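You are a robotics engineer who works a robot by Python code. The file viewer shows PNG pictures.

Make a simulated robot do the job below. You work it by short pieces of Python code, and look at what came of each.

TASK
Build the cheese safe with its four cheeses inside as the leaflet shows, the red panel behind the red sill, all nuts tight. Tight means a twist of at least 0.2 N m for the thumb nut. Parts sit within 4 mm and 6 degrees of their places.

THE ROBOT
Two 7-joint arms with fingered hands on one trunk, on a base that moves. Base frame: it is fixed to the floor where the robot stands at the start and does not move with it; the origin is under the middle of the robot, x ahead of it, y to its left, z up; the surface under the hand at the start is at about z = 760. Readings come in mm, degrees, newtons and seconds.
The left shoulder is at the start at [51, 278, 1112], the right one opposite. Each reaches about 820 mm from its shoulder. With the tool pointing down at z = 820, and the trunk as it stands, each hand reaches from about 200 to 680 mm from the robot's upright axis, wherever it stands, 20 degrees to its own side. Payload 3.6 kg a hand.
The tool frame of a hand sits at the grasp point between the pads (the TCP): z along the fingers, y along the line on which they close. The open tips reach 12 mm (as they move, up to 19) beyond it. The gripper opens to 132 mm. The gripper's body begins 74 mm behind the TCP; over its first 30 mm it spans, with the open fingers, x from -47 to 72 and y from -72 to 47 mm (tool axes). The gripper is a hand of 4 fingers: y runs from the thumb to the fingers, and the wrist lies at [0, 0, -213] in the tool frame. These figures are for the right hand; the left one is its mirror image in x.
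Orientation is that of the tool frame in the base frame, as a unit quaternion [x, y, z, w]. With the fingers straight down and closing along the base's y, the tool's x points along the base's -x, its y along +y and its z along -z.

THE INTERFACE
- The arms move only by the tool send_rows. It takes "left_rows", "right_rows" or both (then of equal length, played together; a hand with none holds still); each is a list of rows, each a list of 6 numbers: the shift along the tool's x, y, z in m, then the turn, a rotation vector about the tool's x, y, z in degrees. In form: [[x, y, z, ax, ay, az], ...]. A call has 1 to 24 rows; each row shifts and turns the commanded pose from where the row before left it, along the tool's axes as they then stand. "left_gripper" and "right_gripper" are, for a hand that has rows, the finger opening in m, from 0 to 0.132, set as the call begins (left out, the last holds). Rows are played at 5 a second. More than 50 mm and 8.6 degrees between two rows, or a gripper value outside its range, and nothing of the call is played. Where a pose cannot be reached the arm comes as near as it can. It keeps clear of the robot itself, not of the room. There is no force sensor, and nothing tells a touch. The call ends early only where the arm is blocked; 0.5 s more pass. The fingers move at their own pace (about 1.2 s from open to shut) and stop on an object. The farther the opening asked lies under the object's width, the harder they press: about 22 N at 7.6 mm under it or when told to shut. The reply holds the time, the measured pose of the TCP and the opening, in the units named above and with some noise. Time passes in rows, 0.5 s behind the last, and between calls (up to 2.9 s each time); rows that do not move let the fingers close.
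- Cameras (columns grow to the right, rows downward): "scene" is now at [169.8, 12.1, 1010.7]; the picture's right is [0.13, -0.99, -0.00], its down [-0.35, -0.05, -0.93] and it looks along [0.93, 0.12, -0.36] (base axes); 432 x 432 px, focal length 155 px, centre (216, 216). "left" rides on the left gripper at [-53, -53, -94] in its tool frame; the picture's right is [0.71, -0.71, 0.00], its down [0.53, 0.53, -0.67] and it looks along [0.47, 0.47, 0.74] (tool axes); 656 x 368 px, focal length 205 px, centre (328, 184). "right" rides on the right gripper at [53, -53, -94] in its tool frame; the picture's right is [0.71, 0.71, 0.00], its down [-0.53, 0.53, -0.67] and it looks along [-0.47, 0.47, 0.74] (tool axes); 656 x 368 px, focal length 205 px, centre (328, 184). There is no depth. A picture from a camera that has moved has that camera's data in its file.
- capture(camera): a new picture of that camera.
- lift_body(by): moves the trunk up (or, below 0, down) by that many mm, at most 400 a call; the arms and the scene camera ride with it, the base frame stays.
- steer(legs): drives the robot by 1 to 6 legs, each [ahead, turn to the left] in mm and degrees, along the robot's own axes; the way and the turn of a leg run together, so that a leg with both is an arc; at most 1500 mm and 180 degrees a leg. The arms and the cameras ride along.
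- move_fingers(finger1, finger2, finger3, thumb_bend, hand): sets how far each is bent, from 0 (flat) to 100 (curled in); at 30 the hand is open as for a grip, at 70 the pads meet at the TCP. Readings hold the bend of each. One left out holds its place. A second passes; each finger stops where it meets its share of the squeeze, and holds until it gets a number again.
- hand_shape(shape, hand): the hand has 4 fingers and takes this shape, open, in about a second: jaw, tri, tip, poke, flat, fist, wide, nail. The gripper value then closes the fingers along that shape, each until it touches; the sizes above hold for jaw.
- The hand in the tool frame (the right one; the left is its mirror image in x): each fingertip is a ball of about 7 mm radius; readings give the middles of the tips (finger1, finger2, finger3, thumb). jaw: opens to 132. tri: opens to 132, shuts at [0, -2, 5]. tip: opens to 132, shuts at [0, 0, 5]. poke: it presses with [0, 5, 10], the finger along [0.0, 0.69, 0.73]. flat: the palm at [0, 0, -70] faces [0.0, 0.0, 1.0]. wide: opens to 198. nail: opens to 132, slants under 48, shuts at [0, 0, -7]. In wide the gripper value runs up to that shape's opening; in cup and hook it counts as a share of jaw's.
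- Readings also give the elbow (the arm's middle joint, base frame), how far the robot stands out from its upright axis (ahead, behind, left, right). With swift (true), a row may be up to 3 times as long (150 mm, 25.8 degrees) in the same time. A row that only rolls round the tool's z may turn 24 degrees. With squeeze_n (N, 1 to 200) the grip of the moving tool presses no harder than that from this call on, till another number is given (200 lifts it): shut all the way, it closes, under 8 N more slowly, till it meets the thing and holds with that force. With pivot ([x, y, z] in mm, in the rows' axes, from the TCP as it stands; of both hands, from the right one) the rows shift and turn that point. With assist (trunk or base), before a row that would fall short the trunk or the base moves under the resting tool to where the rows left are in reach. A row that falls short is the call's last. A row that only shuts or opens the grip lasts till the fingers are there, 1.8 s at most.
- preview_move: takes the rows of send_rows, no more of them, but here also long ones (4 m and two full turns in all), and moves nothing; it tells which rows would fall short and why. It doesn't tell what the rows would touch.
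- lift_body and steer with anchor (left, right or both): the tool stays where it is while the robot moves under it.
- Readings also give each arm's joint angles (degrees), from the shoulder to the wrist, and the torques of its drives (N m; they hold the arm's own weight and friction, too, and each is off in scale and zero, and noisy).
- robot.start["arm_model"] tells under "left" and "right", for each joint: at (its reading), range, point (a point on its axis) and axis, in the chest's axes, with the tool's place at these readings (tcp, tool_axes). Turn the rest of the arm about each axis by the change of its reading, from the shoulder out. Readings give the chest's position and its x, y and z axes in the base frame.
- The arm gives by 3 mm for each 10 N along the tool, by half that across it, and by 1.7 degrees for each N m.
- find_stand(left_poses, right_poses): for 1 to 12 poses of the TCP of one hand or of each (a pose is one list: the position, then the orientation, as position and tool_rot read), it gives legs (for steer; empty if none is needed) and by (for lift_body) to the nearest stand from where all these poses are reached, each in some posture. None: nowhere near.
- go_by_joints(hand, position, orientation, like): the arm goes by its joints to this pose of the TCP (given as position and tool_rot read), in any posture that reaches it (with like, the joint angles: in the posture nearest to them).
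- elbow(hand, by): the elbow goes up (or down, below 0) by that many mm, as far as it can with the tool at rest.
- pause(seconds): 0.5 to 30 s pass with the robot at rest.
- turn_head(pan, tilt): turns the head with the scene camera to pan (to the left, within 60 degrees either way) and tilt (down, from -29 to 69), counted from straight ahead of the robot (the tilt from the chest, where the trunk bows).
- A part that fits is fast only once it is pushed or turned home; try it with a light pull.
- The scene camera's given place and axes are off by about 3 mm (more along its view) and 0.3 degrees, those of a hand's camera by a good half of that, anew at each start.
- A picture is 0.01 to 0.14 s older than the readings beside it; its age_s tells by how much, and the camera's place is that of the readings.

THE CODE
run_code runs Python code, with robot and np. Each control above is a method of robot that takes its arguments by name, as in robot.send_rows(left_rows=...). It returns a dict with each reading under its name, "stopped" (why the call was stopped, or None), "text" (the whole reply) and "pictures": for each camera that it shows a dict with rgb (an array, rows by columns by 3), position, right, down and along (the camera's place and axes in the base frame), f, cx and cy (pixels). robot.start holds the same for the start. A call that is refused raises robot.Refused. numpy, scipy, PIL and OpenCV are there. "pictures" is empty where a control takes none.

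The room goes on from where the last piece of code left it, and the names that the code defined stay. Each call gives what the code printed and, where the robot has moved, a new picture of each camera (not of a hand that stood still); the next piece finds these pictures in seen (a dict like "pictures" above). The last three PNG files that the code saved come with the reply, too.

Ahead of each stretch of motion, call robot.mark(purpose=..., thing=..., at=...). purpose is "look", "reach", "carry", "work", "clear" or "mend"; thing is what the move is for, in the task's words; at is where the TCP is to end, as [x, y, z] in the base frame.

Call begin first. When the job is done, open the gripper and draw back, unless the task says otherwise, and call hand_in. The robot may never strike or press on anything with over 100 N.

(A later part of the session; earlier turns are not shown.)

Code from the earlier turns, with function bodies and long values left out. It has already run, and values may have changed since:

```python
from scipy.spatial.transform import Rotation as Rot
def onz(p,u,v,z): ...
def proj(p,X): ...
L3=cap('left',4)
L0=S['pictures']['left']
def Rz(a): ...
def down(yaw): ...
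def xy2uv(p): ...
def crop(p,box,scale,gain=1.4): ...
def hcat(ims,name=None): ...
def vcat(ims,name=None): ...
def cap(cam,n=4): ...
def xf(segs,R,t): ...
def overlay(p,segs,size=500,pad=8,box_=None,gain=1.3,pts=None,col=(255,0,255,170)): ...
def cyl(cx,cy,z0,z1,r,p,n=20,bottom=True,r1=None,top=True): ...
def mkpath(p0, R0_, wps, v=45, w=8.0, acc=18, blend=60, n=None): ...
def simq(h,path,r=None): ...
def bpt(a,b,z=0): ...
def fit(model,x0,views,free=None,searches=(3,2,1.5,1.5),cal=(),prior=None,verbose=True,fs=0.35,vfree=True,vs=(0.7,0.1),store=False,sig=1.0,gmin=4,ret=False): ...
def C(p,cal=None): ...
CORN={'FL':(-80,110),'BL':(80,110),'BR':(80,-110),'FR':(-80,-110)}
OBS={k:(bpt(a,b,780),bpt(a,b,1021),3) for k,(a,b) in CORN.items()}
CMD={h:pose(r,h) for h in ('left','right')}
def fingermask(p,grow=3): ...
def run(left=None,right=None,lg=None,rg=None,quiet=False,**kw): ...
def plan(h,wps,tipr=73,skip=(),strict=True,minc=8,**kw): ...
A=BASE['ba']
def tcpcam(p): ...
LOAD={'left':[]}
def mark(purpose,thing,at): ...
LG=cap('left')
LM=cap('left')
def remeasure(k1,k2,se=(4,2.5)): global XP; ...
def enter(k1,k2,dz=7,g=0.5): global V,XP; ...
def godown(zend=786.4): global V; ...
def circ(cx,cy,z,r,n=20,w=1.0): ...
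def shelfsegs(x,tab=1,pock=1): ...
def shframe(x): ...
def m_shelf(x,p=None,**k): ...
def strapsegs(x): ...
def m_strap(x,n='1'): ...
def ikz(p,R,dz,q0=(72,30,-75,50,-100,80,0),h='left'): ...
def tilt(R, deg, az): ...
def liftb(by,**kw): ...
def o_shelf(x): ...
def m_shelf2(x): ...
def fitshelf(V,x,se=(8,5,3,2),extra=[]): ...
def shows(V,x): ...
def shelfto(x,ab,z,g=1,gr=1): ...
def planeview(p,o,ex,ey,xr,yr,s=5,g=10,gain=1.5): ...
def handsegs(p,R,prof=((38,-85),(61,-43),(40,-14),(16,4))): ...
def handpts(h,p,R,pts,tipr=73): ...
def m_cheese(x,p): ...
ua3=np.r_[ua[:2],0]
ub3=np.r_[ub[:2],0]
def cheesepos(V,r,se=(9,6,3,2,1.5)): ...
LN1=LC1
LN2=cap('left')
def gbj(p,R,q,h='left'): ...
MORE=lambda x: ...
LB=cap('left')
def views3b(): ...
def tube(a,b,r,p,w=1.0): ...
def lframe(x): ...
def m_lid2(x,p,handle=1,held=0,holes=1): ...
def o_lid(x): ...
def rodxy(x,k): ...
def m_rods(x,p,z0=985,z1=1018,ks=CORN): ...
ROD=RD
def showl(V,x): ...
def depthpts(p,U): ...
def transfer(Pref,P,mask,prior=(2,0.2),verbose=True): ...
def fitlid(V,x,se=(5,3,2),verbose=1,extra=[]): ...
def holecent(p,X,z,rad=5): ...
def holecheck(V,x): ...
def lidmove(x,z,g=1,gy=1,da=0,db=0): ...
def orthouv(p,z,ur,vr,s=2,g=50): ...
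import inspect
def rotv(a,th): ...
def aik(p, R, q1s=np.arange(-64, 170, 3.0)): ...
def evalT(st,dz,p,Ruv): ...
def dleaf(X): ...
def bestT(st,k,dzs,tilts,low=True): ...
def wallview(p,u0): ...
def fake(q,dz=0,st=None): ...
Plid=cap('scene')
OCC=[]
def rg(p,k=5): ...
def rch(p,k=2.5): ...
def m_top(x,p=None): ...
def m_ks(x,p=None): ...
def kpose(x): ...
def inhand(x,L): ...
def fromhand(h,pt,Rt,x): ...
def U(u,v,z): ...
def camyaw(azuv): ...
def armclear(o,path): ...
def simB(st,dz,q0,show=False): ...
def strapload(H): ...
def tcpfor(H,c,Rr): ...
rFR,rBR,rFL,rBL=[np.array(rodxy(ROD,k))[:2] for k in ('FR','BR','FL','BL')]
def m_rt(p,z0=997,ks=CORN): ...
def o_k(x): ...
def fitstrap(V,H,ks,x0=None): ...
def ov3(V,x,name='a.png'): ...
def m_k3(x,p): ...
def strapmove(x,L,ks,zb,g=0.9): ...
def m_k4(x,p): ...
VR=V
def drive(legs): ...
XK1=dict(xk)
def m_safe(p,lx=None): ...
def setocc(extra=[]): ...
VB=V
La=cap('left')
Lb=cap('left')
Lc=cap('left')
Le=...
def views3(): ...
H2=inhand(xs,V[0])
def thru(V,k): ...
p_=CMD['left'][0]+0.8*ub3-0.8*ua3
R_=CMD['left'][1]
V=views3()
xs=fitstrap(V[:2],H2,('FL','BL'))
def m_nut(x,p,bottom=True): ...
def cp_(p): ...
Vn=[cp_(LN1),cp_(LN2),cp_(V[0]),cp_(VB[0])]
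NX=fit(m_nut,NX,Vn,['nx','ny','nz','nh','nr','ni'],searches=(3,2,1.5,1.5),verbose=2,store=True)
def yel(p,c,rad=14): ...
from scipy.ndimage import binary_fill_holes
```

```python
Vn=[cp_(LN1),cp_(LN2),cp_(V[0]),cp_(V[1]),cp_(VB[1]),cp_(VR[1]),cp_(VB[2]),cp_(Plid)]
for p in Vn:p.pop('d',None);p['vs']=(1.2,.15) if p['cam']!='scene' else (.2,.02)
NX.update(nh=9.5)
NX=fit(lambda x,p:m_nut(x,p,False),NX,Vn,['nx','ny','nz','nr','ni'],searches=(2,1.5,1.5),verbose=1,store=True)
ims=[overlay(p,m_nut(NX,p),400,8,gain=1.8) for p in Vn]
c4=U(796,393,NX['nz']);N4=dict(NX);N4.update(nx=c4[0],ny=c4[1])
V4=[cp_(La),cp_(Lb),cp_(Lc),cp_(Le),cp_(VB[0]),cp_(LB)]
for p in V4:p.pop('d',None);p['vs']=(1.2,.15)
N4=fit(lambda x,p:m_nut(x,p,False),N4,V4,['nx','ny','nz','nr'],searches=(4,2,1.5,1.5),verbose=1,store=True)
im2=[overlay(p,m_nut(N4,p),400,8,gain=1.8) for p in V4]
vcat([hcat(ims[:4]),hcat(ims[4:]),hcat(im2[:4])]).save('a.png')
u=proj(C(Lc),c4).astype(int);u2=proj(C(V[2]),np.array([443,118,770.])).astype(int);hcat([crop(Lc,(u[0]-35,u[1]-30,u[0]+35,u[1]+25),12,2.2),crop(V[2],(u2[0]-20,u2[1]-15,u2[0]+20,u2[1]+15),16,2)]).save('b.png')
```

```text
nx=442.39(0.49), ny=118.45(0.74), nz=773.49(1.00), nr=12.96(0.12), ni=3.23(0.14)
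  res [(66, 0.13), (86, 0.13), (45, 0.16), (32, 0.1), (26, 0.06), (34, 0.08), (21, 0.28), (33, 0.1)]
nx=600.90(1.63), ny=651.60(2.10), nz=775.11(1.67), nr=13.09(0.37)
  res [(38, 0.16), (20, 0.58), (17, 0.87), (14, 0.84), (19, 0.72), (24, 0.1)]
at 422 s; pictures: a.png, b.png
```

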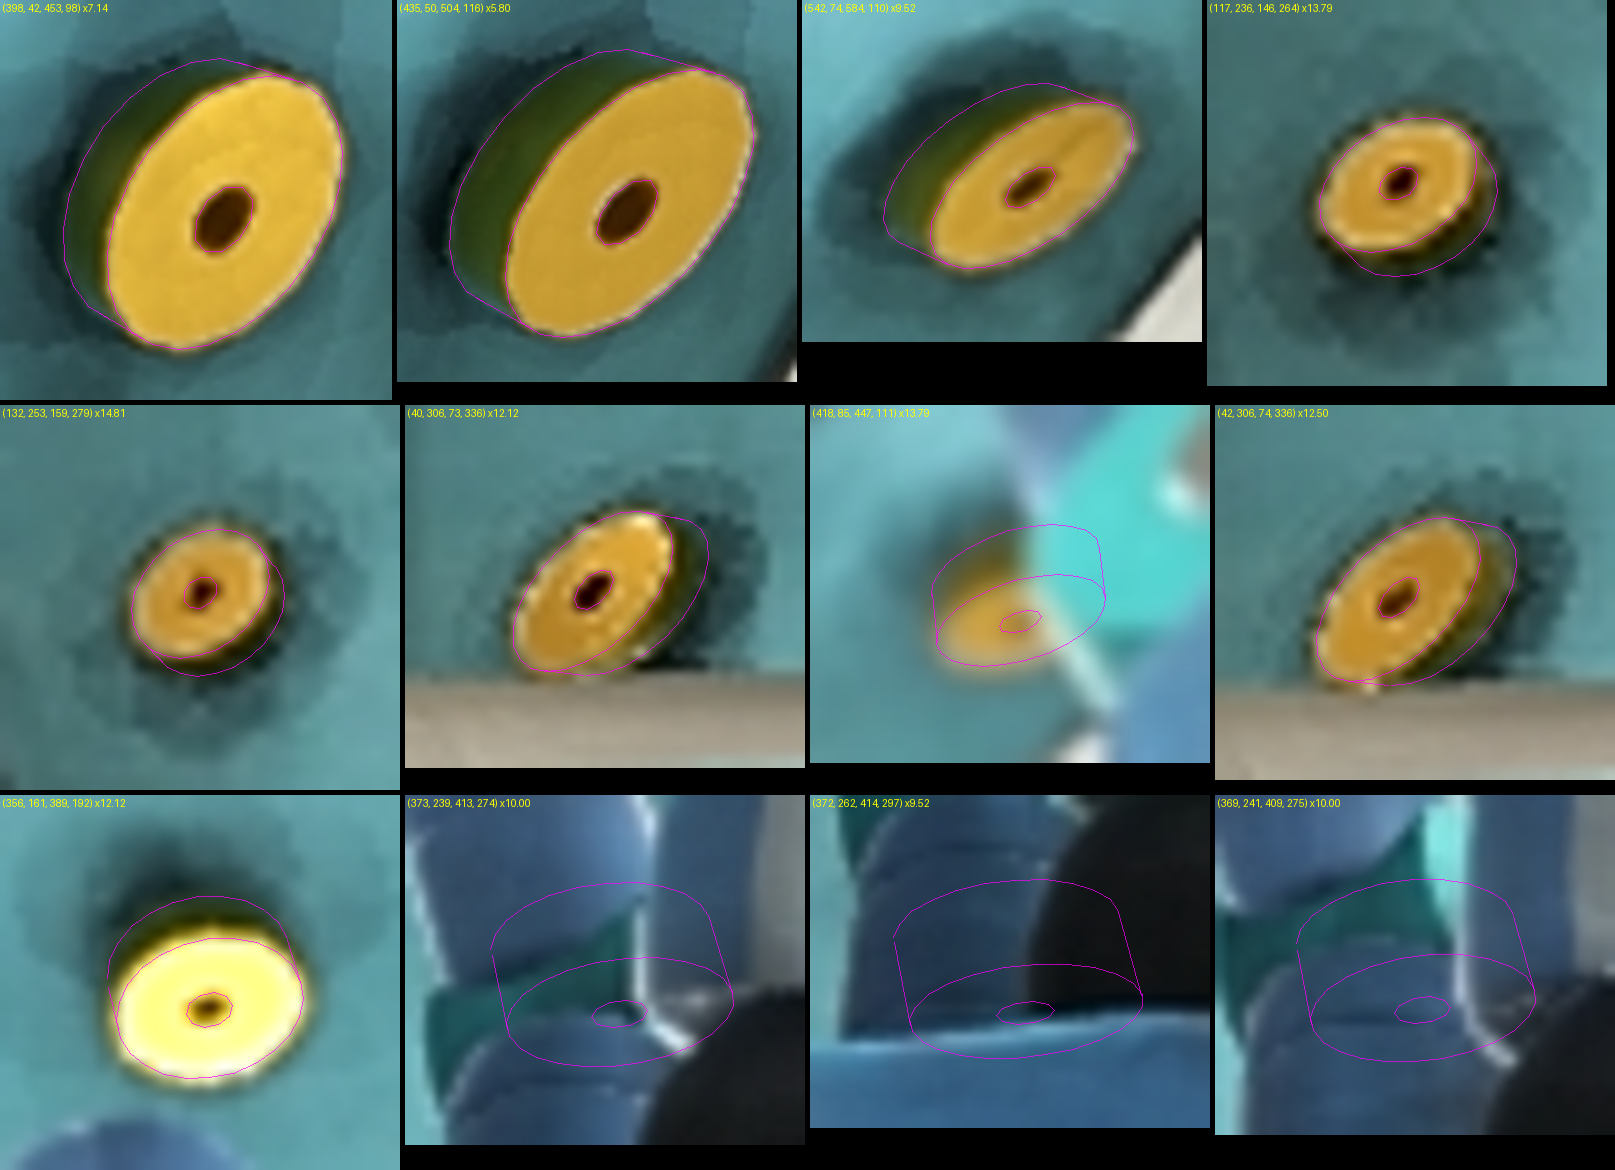

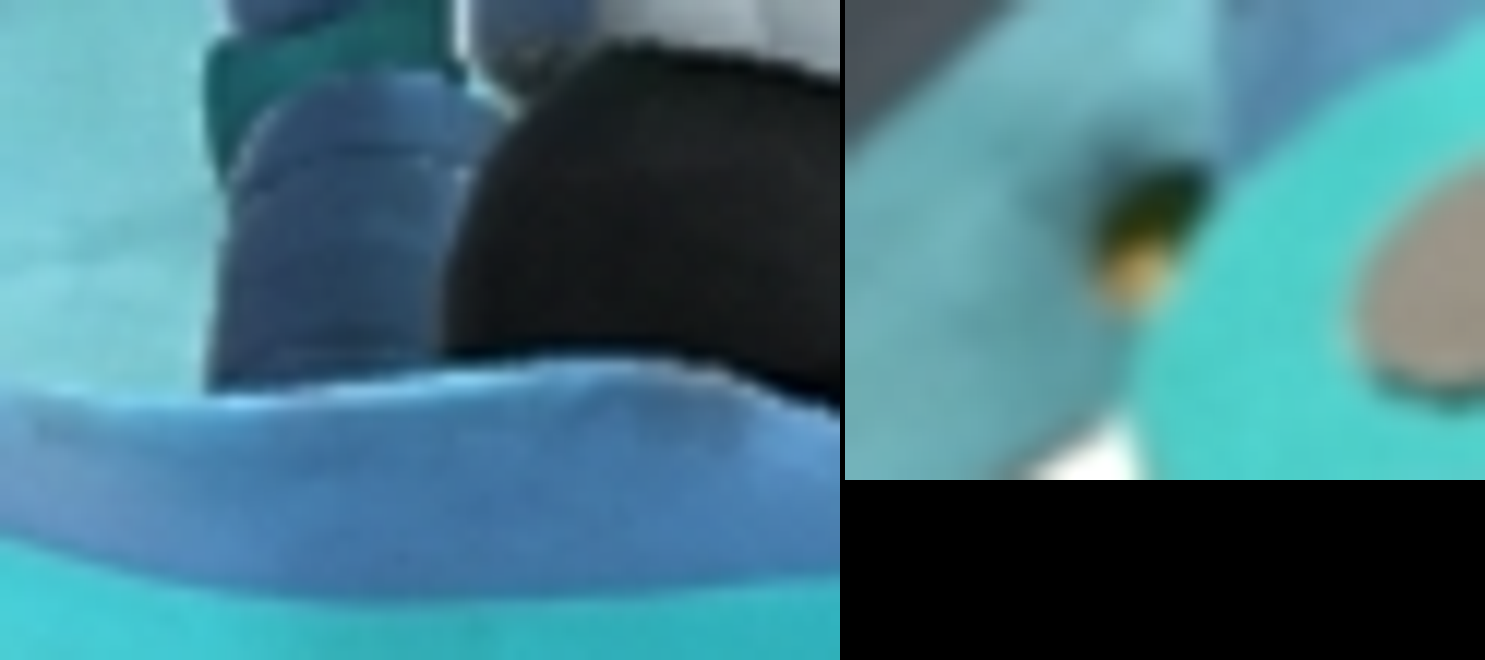

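```python
c2=U(635,371,773.5);N2=dict(NX);N2.update(nx=c2[0],ny=c2[1])
V2=[cp_(Lb),cp_(Le),cp_(LB),cp_(L3),cp_(LM),cp_(LG)]
for p in V2:p.pop('d',None);p['vs']=(1.2,.15)
N2=fit(lambda x,p:m_nut(x,p,False),N2,V2[:5],['nx','ny','nz'],searches=(4,2,1.5,1.5),verbose=1,store=True);print(xy2uv([N2['nx'],N2['ny']]))
ims=[]
for p in V2[:2]:
    u=proj(C(p),c2).astype(int);b=(u[0]-30,u[1]-25,u[0]+30,u[1]+20);ims.append(vcat([crop(p,b,12,2),overlay(p,m_nut(N2,p),720,box_=b,gain=2)]))
hcat(ims).save('a.png')
N4=dict(NX);N4.update(nx=c4[0],ny=c4[1]);V4=[cp_(La),cp_(LB),cp_(L0),cp_(LM)]
for p in V4:p.pop('d',None);p['vs']=(1.2,.15)
N4=fit(lambda x,p:m_nut(x,p,False),N4,V4,['nx','ny','nz'],searches=(4,2,1.5,1.5),verbose=1,store=True);print(xy2uv([N4['nx'],N4['ny']]))
```

```text
nx=457.15(1.60), ny=573.42(1.15), nz=774.29(1.31)
  res [(53, 0.22), (52, 0.24), (30, 0.15), (26, 0.11), (32, 0.14)]
[634.2 368.2   0. ]
nx=600.64(1.21), ny=651.55(2.22), nz=773.97(2.42)
  res [(38, 0.19), (25, 0.14), (36, 0.2), (35, 0.2)]
[796.3 388.9   0. ]
at 422 s; pictures: a.png
```

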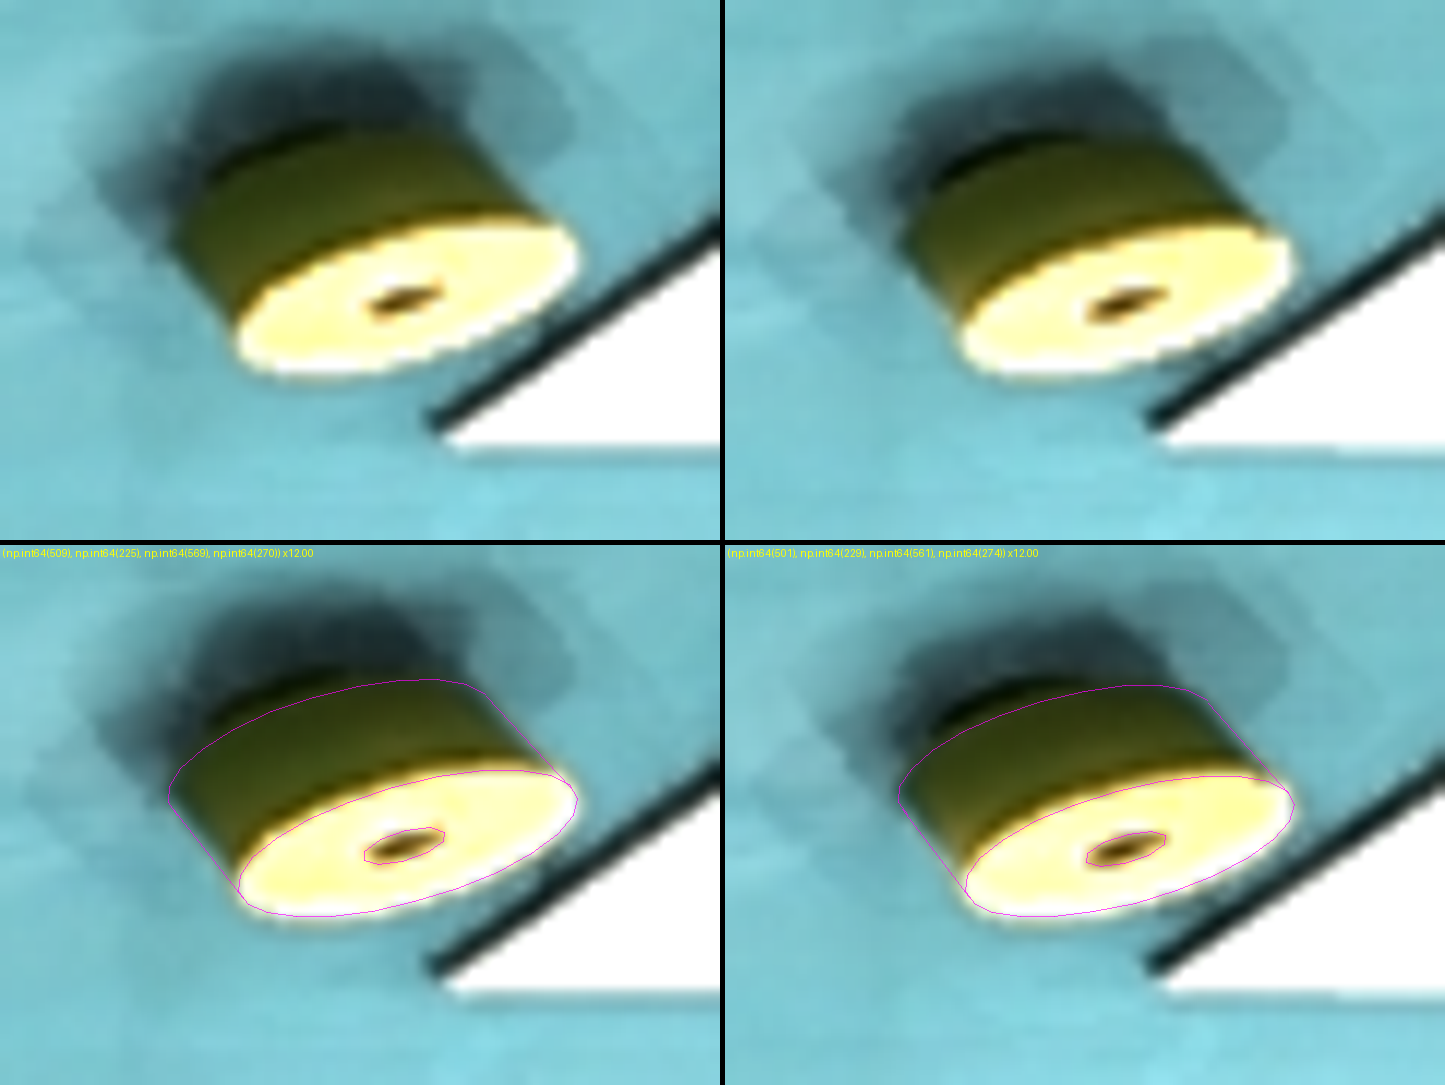

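```python
OBS['strapL']=(bpt(-95,110,999),bpt(95,110,999),8);LOAD['left']=[]
def dn(az):return down(camyaw(az))
p0=CMD['left'][0];n4=np.array([N4['nx'],N4['ny'],0])
wp=[(p0+[0,0,50],dn(180),25,25),(U(600,-280,1055),dn(220)),(U(770,-20,985),dn(270)),(U(795,330,880),dn(330)),(n4+[0,0,810],dn(340),30)]
pa=plan('left',wp,tipr=30,minc=1,blend=150,skip=('strapL','lid0','lid3','lid1'),strict=False,v=48,acc=22)
o=simq('left',pa);print(armclear(o,pa));print(np.round([a[0] for a in o[::2]]))
pb=[(n4+[0,0,z],dn(340)) for z in (800,785,774)];print([(np.round(a[0]),round(a[1],1)) for a in simq('left',pb,fake(o[-1][0]))])
```

```text
left 26 rows; ik err 0.1 end q [ -2.6  92.  -90.1  52.1   4.6  40.1 -98.1] elbow [ 477.8  484.2 1224.5] near {'FL': (22, 'finger', 0), 'postFL': (32, 'tip', 0), 'handle': (17, 'finger', 0)}
(133, 'forearm')
[[  79.   25.  -64.   71. -101.   94. -106.]
 [  81.   29.  -61.   75.  -98.   98. -102.]
 [  75.   43.  -58.   86.  -97.   99.  -89.]
 [  68.   56.  -55.   94.  -95.   98.  -80.]
 [  60.   69.  -52.   99.  -93.   94.  -73.]
 [  49.   83.  -49.  103.  -90.   87.  -68.]
 [  37.   95.  -48.  103.  -86.   76.  -65.]
 [  25.  106.  -51.  102.  -78.   61.  -64.]
 [  16.  114.  -59.   99.  -66.   47.  -65.]
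 [  10.  116.  -71.   94.  -49.   36.  -72.]
 [   7.  113.  -83.   83.  -25.   33.  -86.]
 [   3.  105.  -89.   70.   -5.   35.  -96.]
 [  -2.   94.  -90.   55.    3.   39.  -98.]]
[(array([ -2.,  90., -90.,  50.,   5.,  40., -98.]), np.float64(0.2)), (array([ -2.,  87., -90.,  46.,   4.,  41., -98.]), np.float64(0.0)), (array([ -2.,  84., -90.,  43.,   4.,  42., -98.]), np.float64(0.0))]
at 422 s; pictures: scene
```

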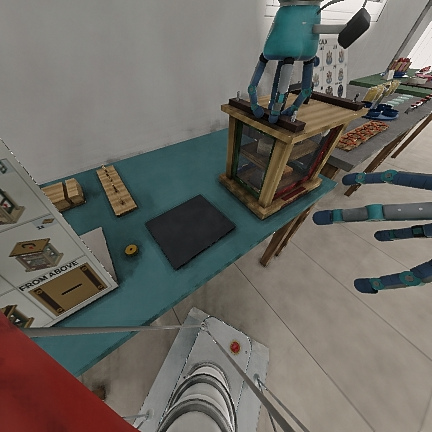

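```python
mark('clear','strap',p0+[0,0,50])
r=run([(p0+[0,0,-0.6],CMD['left'][1])],lg=56,quiet=True);print(r['left_finger_gap'])
assert r['left_finger_gap']>50
r=run(mkpath(*CMD['left'],[(p0+[0,0,46],dn(180),25)]))
V=views3();VL=V
mark('reach','thumb nut',n4+[0,0,774])
pa=plan('left',wp[1:],tipr=30,minc=8,blend=150,v=48,acc=22);print(len(pa))
r=run(pa,lg=44)
La=cap('left');La['mask']=fingermask(La,3);OCC[:]=[]
x=fit(lambda x,p:m_nut(x,p,False),N4,[La],['nx','ny'],searches=(6,4,2,1.5),vfree=False);pt,Rt=tcpcam(La);print(pt,np.array([x['nx'],x['ny'],x['nz']])-pt)
overlay(La,m_nut(x,La),900,box_=(228,40,428,240)).save('a.png')
V=VL;V[0]['vs']=(1.5,.2);V[1]['vs']=(.15,.015);xk=dict(xs);xk.update(kz=1005.4,ra=0,rb=0,kt=11.6);setocc(o_k(xk));STRAPPED=list(CORN)
fit(lambda y,p:m_safe(p),{},V[:2],free=[],searches=(4,2.5,1.5),store=True,verbose=0)
XK2=fit(lambda y,p:m_safe(p)+m_k4(y,p),xk,V[:2],['kx1','ky1','kz','ka1','kt'],searches=(2.5,2,1.5,1.5),store=True,verbose=2);STRAPS=[XK1,XK2]
hcat([overlay(V[0],m_safe(V[0]),1000,box_=(50,0,470,290)),overlay(V[1],m_safe(V[1]),700,box_=(210,80,370,150))]).save('b.png')
```

```text
56.4
t=424.4 left pos [ 534.7 -235.7 1055.7] yaw -113.67 err [-0.2  2.5  3.1] [0.03, 0.16, 0.03] gap 56.5 stopped None
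   q [81.9, 27.0, -61.8, 73.1, -97.7, 97.9, -103.4] elbow [555.3, 51.4, 1235.9] chest [85.7, 36.1, 1241.1] tq [16.02, 3.69, 6.66, 1.24, -0.21, 0.0, 0.05]
left 24 rows; ik err 0.1 end q [ -2.1  92.1 -90.9  52.2   5.1  40.  -98.4] elbow [ 478.4  483.8 1224.7] near {'FL': (38, 'tip', 0), 'handle': (38, 'tip', 0), 'strapL': (33, 'tip', 1), 'BL': (40, 'tip', 2)}
24
t=429.7 left pos [599.6 653.9 811. ] yaw 46.41 err [-1.   2.3  1. ] [-0.11, -0.05, 0.11] gap 43.7 stopped None
   q [-3.7, 92.6, -89.2, 52.3, 5.1, 40.6, -98.6] elbow [476.1, 485.2, 1227.6] chest [85.2, 36.6, 1240.2] tq [-0.14, 16.1, 1.35, -2.66, -0.27, -0.05, 0.04]
nx=600.39(0.16), ny=649.42(0.17)
  res [(56, 0.15)]
[602.3 653.  809.7] [ -2.   -3.5 -35.8]
kx1=563.81(0.26), ky1=-227.07(0.12), kz=1005.71(0.20), ka1=19.04(0.09), kt=11.81(0.33)
  res [(965, 0.2), (1062, 0.18)]
   view 0 left [1.28, -0.74, -0.65, 0.02, 0.07, -0.12]
   view 1 scene [0.07, 0.04, 0.0, -0.01, 0.0, 0.0]
at 430 s; pictures: scene, left, a.png, b.png
```

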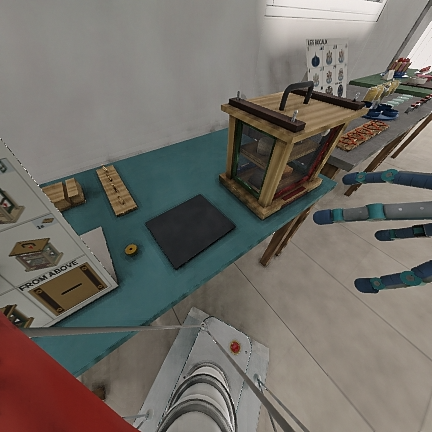

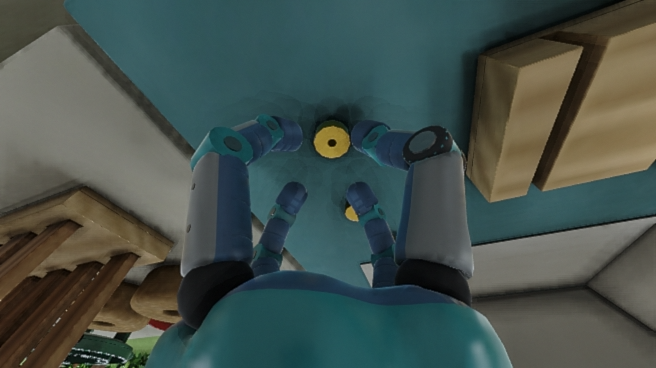

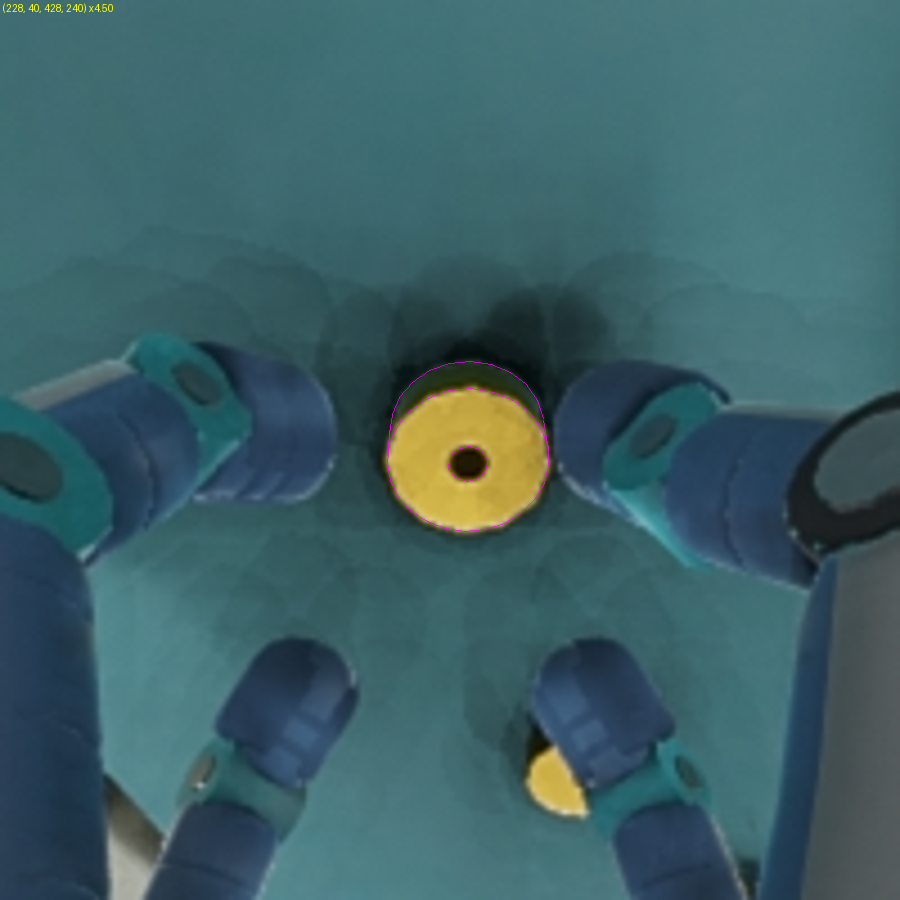

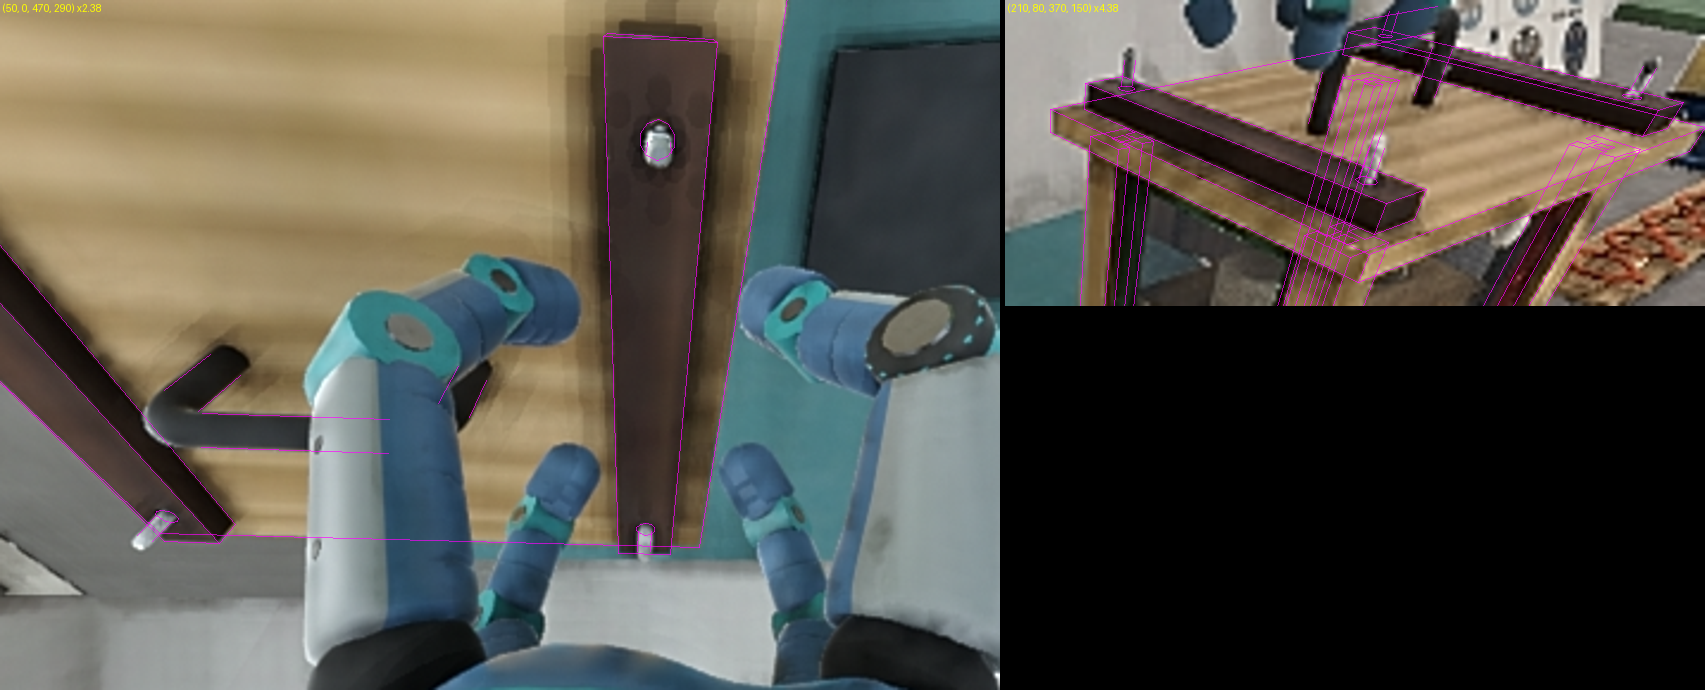

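```python
N4=x;d=np.array([x['nx'],x['ny'],x['nz']])-pt;tg=CMD['left'][0]+d+[0,0,0.3]
r=run(mkpath(*CMD['left'],[(tg+[0,0,16],None,12),(tg,None,6)]))
Lb=cap('left');Lb['mask']=fingermask(Lb,3)
for p in (La,Lb):p['vs']=(.5,.1)
x=fit(lambda x,p:m_nut(x,p,False),N4,[La,Lb],['nx','ny','nz','nr','ni'],searches=(4,2,1.5,1.5),verbose=2)
x=fit(lambda x,p:m_nut(x,p,False),N4,[Lb],['nx','ny','nz'],searches=(4,2,1.5,1.5),vfree=False);pt,Rt=tcpcam(Lb);print(pt,np.array([x['nx'],x['ny'],x['nz']])-pt,r['left_fingertips'])
overlay(Lb,m_nut(x,Lb),900,box_=(258,100,398,240)).save('a.png')
```

```text
t=430.9 left pos [596.5 649.8 774.6] yaw 46.26 err [-2.2  1.8  0.1] [-0.26, 0.02, -0.04] gap 43.7 stopped None
   q [-3.5, 86.6, -88.8, 47.1, 4.2, 39.6, -98.1] elbow [471.8, 486.8, 1195.9] chest [85.2, 36.6, 1240.2] tq [-0.13, 15.63, 1.5, -2.69, -0.24, 0.01, 0.05]
nx=601.88(2.70), ny=649.77(0.41), nz=776.33(3.92), nr=12.76(0.48), ni=3.18(0.19)
  res [(56, 0.15), (78, 0.14)]
   view 0 left [-0.19, -0.06, -0.01, 0.01, -0.02, -0.0]
   view 1 left [0.19, 0.06, 0.01, -0.0, 0.01, 0.0]
nx=600.83(0.52), ny=650.00(0.11), nz=774.88(0.68)
  res [(78, 0.13)]
[598.5 648.6 774.1] [2.3 1.4 0.8] [[-27.7, 0.0, 5.0], [-0.1, 27.9, 5.0], [28.0, -0.1, 5.4], [0.1, -27.6, 4.8]]
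at 431 s; pictures: scene, left, a.png
```

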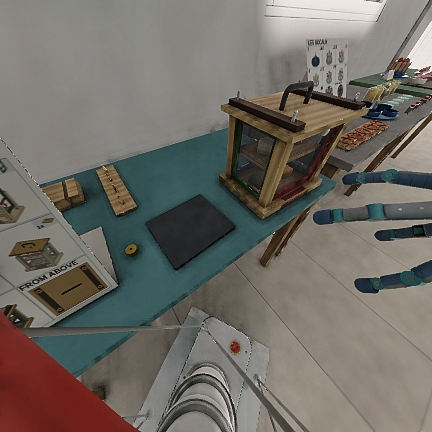

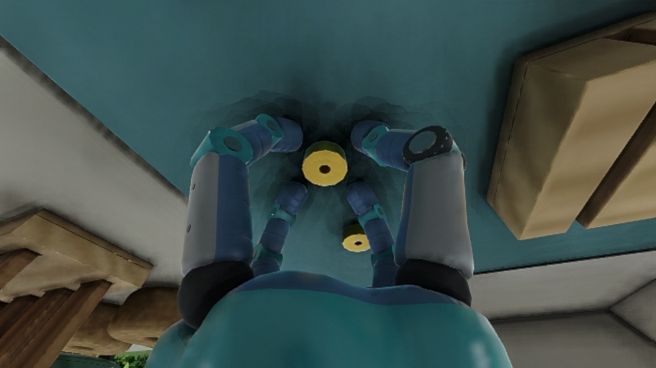

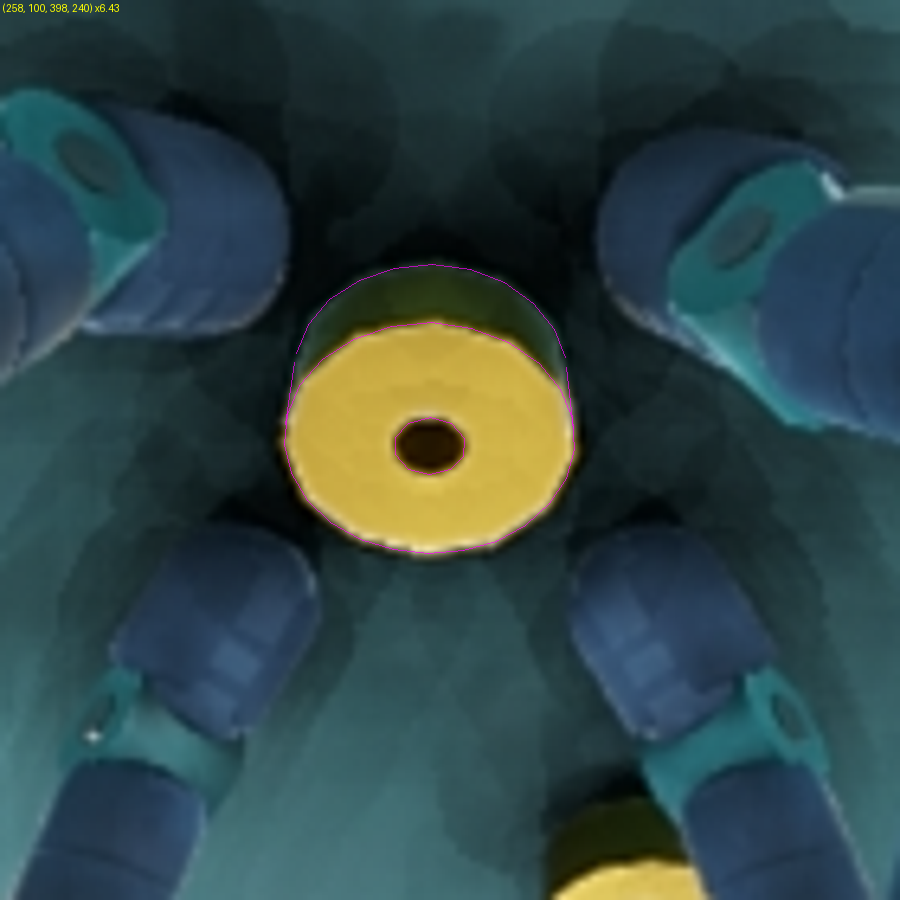

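```python
r=run([(CMD['left'][0]+[1.3,1.1,0],CMD['left'][1])],quiet=True)
r=run([CMD['left']],lg=18,quiet=True);print(r['left_finger_gap'],r['left_fingertips'],r['left_bend'])
mark('carry','thumb nut',np.r_[rBL,1036])
r=run(mkpath(*CMD['left'],[(CMD['left'][0]+[0,0,30],None,12)]));print(r['left_fingertips'])
Le=cap('left');Le['mask']=fingermask(Le,2)
def nut_from_hand(L,h=(0,0,0)):
    pt,Rt=tcpcam(L);c=pt+Rt@np.array(h,float);x=dict(NX);x.update(nx=c[0],ny=c[1],nz=c[2],ntx=0,nty=0);return x
def nut_in_hand(x,L):
    pt,Rt=tcpcam(L);Rr=Rot.from_rotvec(np.radians([x['ntx'],x['nty'],0])).as_matrix();return Rt.T@(np.array([x['nx'],x['ny'],x['nz']])-pt),np.degrees(Rt.T@Rr[:,2])[:2]
x=fit(lambda x,p:m_nut(x,p,False),nut_from_hand(Le,(0,0,-1)),[Le],['nx','ny','nz','ntx','nty'],searches=(4,2,1.5,1.5),vfree=False,prior={'ntx':3,'nty':3});print(nut_in_hand(x,Le))
overlay(Le,m_nut(x,Le),900,box_=(258,100,398,240)).save('a.png')
```

```text
25.3 [[-16.9, -1.0, 3.8], [0.9, 16.0, 4.6], [16.3, 0.5, 3.1], [-0.1, -15.0, 3.4]] [65.0, 65.0, 66.0, 63.0]
t=433.7 left pos [599.9 650.1 805.1] yaw 46.26 err [-0.1  1.   0.6] [-0.11, -0.05, -0.04] gap 22.8 stopped None
   q [-4.1, 92.2, -88.1, 53.0, 4.2, 39.4, -98.1] elbow [475.5, 487.3, 1223.1] chest [85.2, 36.6, 1240.2] tq [-0.16, 16.03, 1.18, -2.92, -0.28, 0.12, 0.06]
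[[-17.8, -0.2, 4.3], [0.9, 16.0, 4.6], [16.3, 0.5, 3.1], [-0.1, -15.0, 3.4]]
nx=600.29(0.96), ny=650.94(0.15), nz=805.27(1.21), ntx=-0.18(1.92), nty=1.10(1.40)
  res [(47, 0.1)]
(array([ 0.7,  1.7, -1.9]), array([-0.8, -0.9]))
at 434 s; pictures: scene, left, a.png
```

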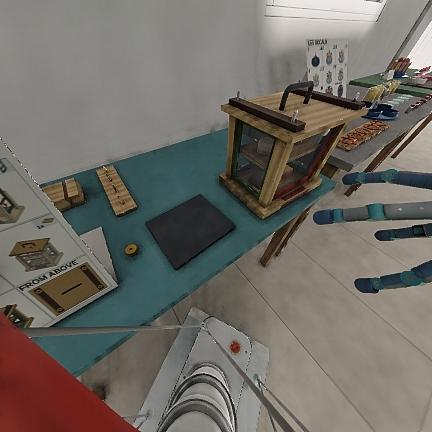

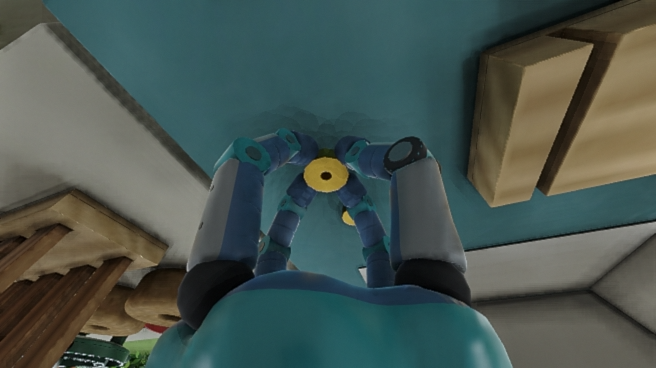

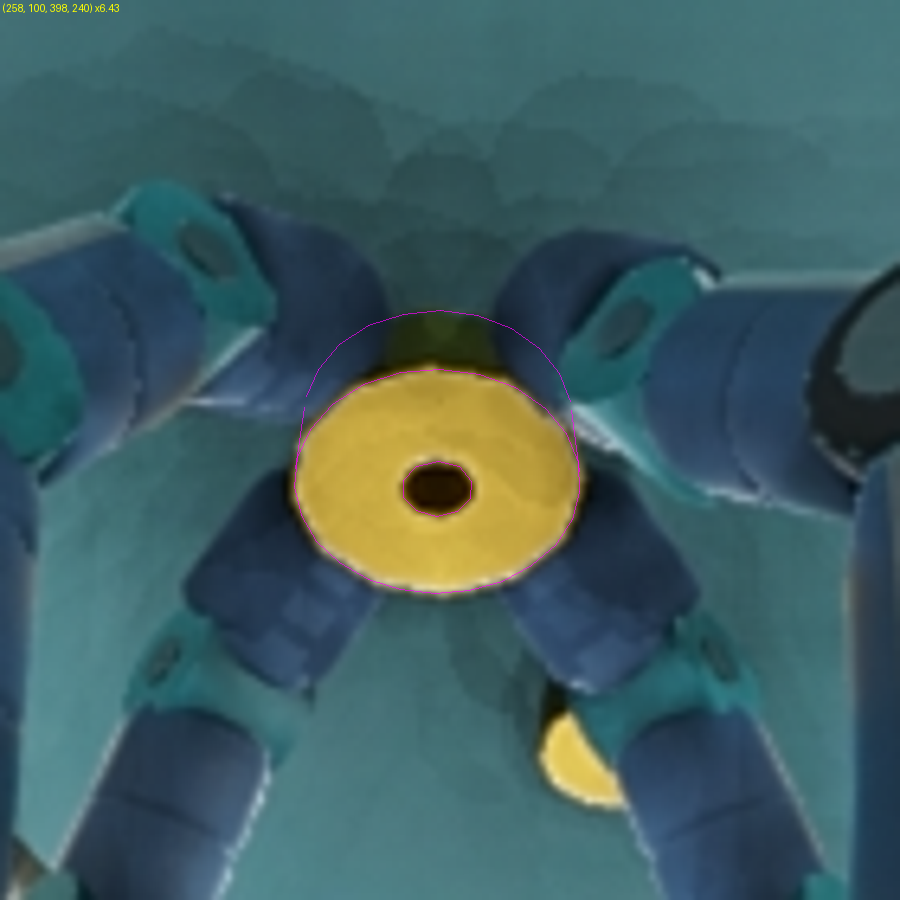

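```python
mark('carry','thumb nut',np.r_[rFL,1035])
HN=np.array([0.2,1.1,-2.4]);LOAD['left']=[(0,0,5,13)]
Rt=dn(34);pt=np.r_[rFL,1021.5+15.5+9]-Rt@HN
wp=[(U(795,330,880),dn(342),40,50),(U(770,-20,985),dn(355)),(U(590,-280,1065),dn(15)),(np.r_[pt[:2],1064],Rt,40,25),(pt,Rt,12)]
pa=plan('left',wp,tipr=17,minc=1,blend=150,v=50,acc=24)
o=simq('left',pa);print(armclear(o,pa));print(np.round([a[0] for a in o[::4]]))
r=run(pa)
V=views3();V[0]['mask']=fingermask(V[0],2)
hcat([crop(V[0],(228,60,428,260),4.5,1.3),crop(V[1],(255,85,335,145),12,1.3)]).save('a.png')
```

```text
left 26 rows; ik err 0.1 end q [  80.1   21.   -59.6   73.6 -102.    99.2  115.4] elbow [ 536.    30.6 1216.2] near {'FL': (2, 'load', 25), 'strapL': (19, 'load', 25), 'lid0': (38, 'tip', 25), 'lid3': (39, 'tip', 25)}
(138, 'forearm')
[[  -2.   94.  -89.   56.    2.   38.  -96.]
 [  13.  115.  -83.   88.  -36.   33.  -50.]
 [  22.  111.  -57.  101.  -72.   53.    5.]
 [  43.   89.  -47.  104.  -88.   83.   45.]
 [  64.   61.  -51.   99.  -95.   99.   79.]
 [  75.   38.  -56.   88.  -98.  102.  104.]
 [  81.   21.  -59.   74. -101.  100.  115.]]
t=439.9 left pos [ 488.6 -249.4 1046.5] yaw -259.86 err [-0.8  2.9  2.9] [-0.22, -0.26, -0.16] gap 23.0 stopped None
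   q [82.2, 22.9, -62.4, 75.8, -98.6, 97.6, 116.9] elbow [541.1, 33.1, 1226.1] chest [87.5, 34.7, 1238.0] tq [15.25, 4.01, 7.04, 1.82, -0.2, 0.06, 0.02]
at 440 s; pictures: scene, left, a.png
```

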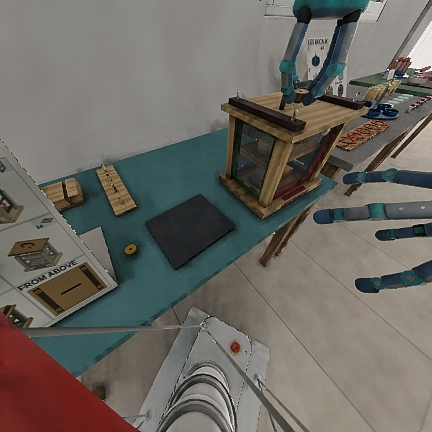

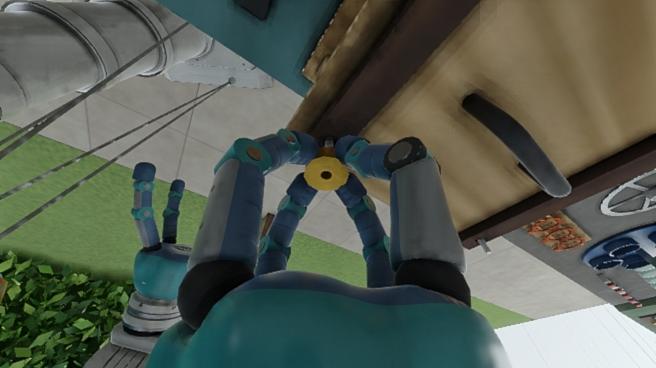

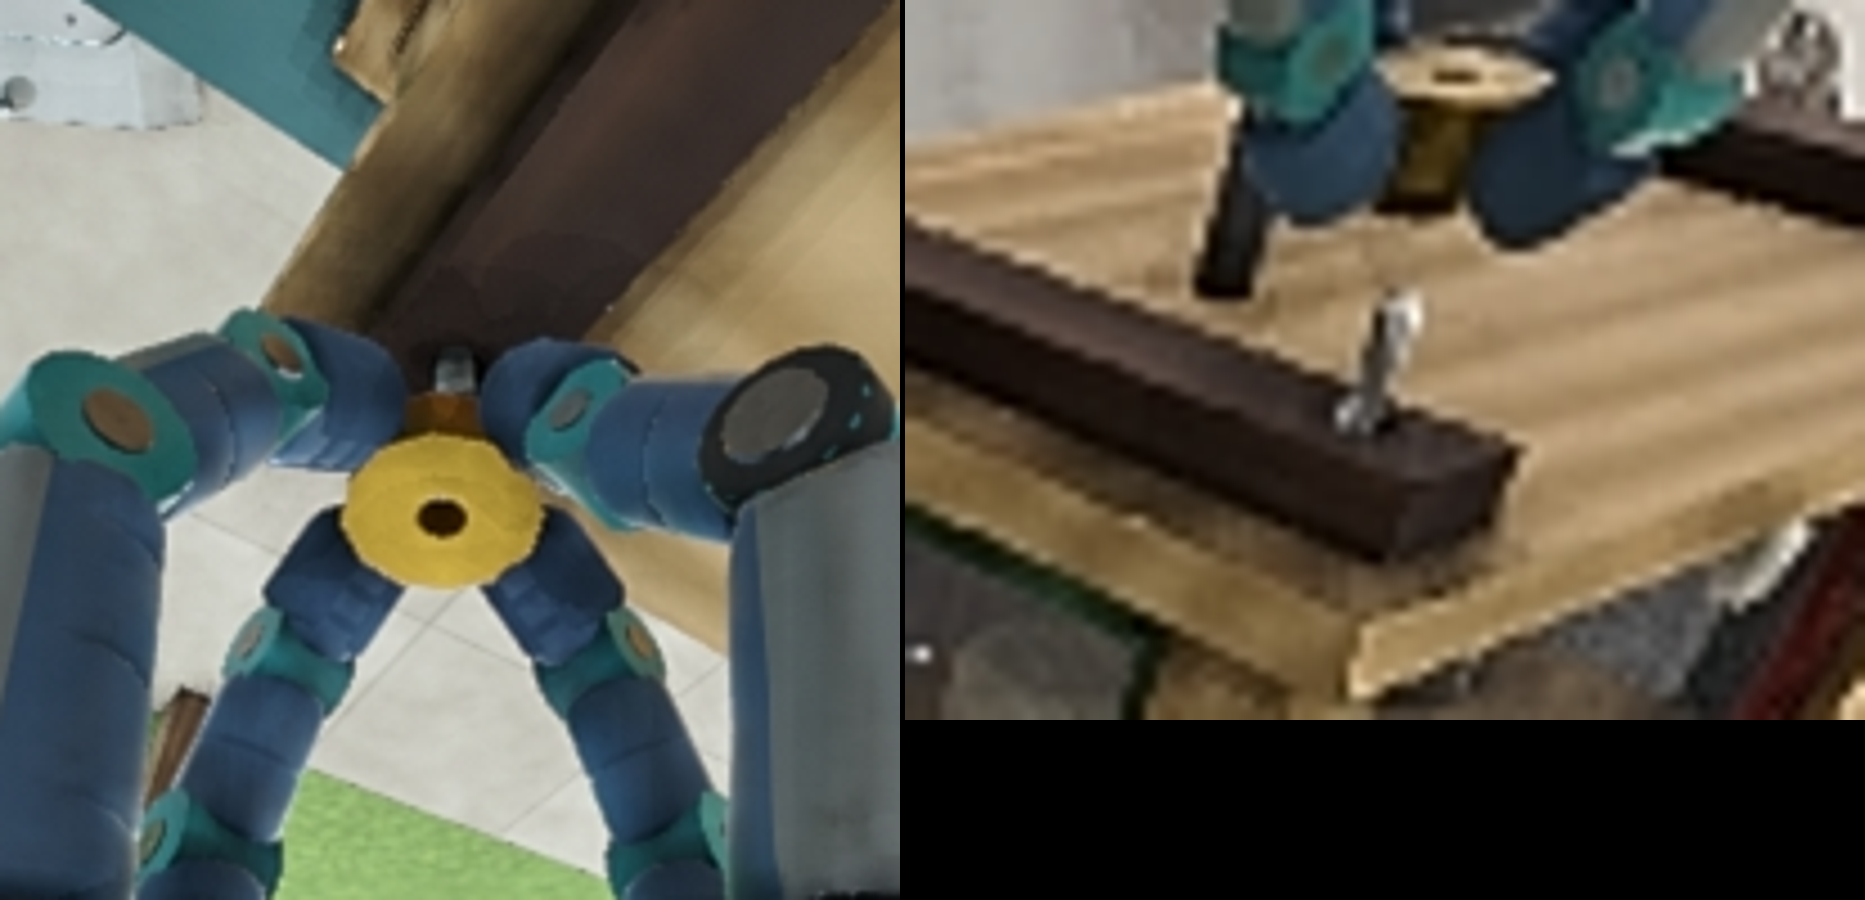

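```python
def nutR(x):return Rot.from_rotvec(np.radians([x['ntx'],x['nty'],0])).as_matrix()
def m_ntop(x,hole=True,w=1.0):
    s=circ(0,0,0,x['nr']*1.006,24,w)+(circ(0,0,0,x['ni']*1.03,10,w) if hole else [])
    return xf(s,nutR(x),np.array([x['nx'],x['ny'],x['nz']]))
def ych(p):
    a=np.asarray(p['rgb'],np.float32);o={k_:v for k_,v in p.items() if k_ not in('_s','_dX','mask')};o['rgb']=np.repeat(np.clip(a[...,0]*.7+a[...,1]*.3,0,255)[...,None],3,-1).astype(np.uint8);o['nutview']=True;o['noocc']=True;return o
def o_nut(x):return [(np.eye(3),np.array([x['nx'],x['ny'],x['nz']-5]),(12,12,5.5))]
def nutpos(V,k,h=None,scene=True,verbose=1,x0=None):
    L,P=V[0],V[1];L['vs']=(1.5,.2);P['vs']=(.15,.015)
    x=x0 or nut_from_hand(L,HN if h is None else h);setocc(o_nut(x))
    fit(lambda y,p:m_safe(p),{},[L,P],free=[],searches=(4,2.5,1.5,1.5),store=True,verbose=2*(verbose>0))
    x=x0 or nut_from_hand(L,HN if h is None else h);Ln,Pn=ych(L),ych(P)
    x=fit(lambda y,p:m_ntop(y),x,[Ln],['nx','ny','nz'],searches=(4,2,1.5,1.5),vfree=False,verbose=0);xl=dict(x)
    if scene:x=fit(lambda y,p:m_ntop(y,p['cam']=='left'),x,[Ln,Pn],['nx','ny','nz'],searches=(2,1.5,1.5),vfree=False,verbose=verbose)
    c=np.r_[rodxy(ROD,k)[:2],1021.5];f=lambda x:np.round(Rz(-A)@(np.array([x['nx'],x['ny'],x['nz']])-c),2).tolist()
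    print(k,'nut top - rod tip (a,b,z): left only',f(xl),'both',f(x),'inhand',np.round(nut_in_hand(x,L)[0],2).tolist());return x
def ovn(V,x,k,name='a.png'):
    c=np.array([x['nx'],x['ny'],x['nz']]);rr=rodxy(ROD,k);ims=[]
    for p,hw in ((V[0],55),(V[1],28)):
        u=proj(C(p),c-[0,0,14]).astype(int);sg=m_ntop(x)+tube(np.r_[rr[:2],1005.7],np.r_[rr[:2],1021.5],3,p)+circ(rr[0],rr[1],1021.5,2.1,8)+sum([m_k4(s_,p) for s_ in STRAPS],[])
        ims.append(overlay(p,sg,800,box_=(int(u[0]-hw),int(u[1]-hw),int(u[0]+hw),int(u[1]+hw)),gain=1.4,col=(255,0,255,120)))
    hcat(ims).save(name)
xn=nutpos(V,'FL');ovn(V,xn,'FL');overlay(V[0],m_safe(V[0]),1300,box_=(200,0,656,300)).save('b.png')
```

```text
res [(528, 0.18), (1001, 0.19)]
   view 0 left [-1.11, -0.37, 0.96, 0.03, -0.04, -0.04]
   view 1 scene [0.09, 0.07, 0.01, -0.01, 0.0, 0.01]
nx=488.42(0.22), ny=-248.86(0.26), nz=1048.26(0.35)
  res [(67, 0.19), (19, 0.29)]
FL nut top - rod tip (a,b,z): left only [1.0, 3.38, 26.23] both [1.33, 3.6, 26.76] inhand [0.02, 0.78, -2.49]
at 440 s; pictures: a.png, b.png
```

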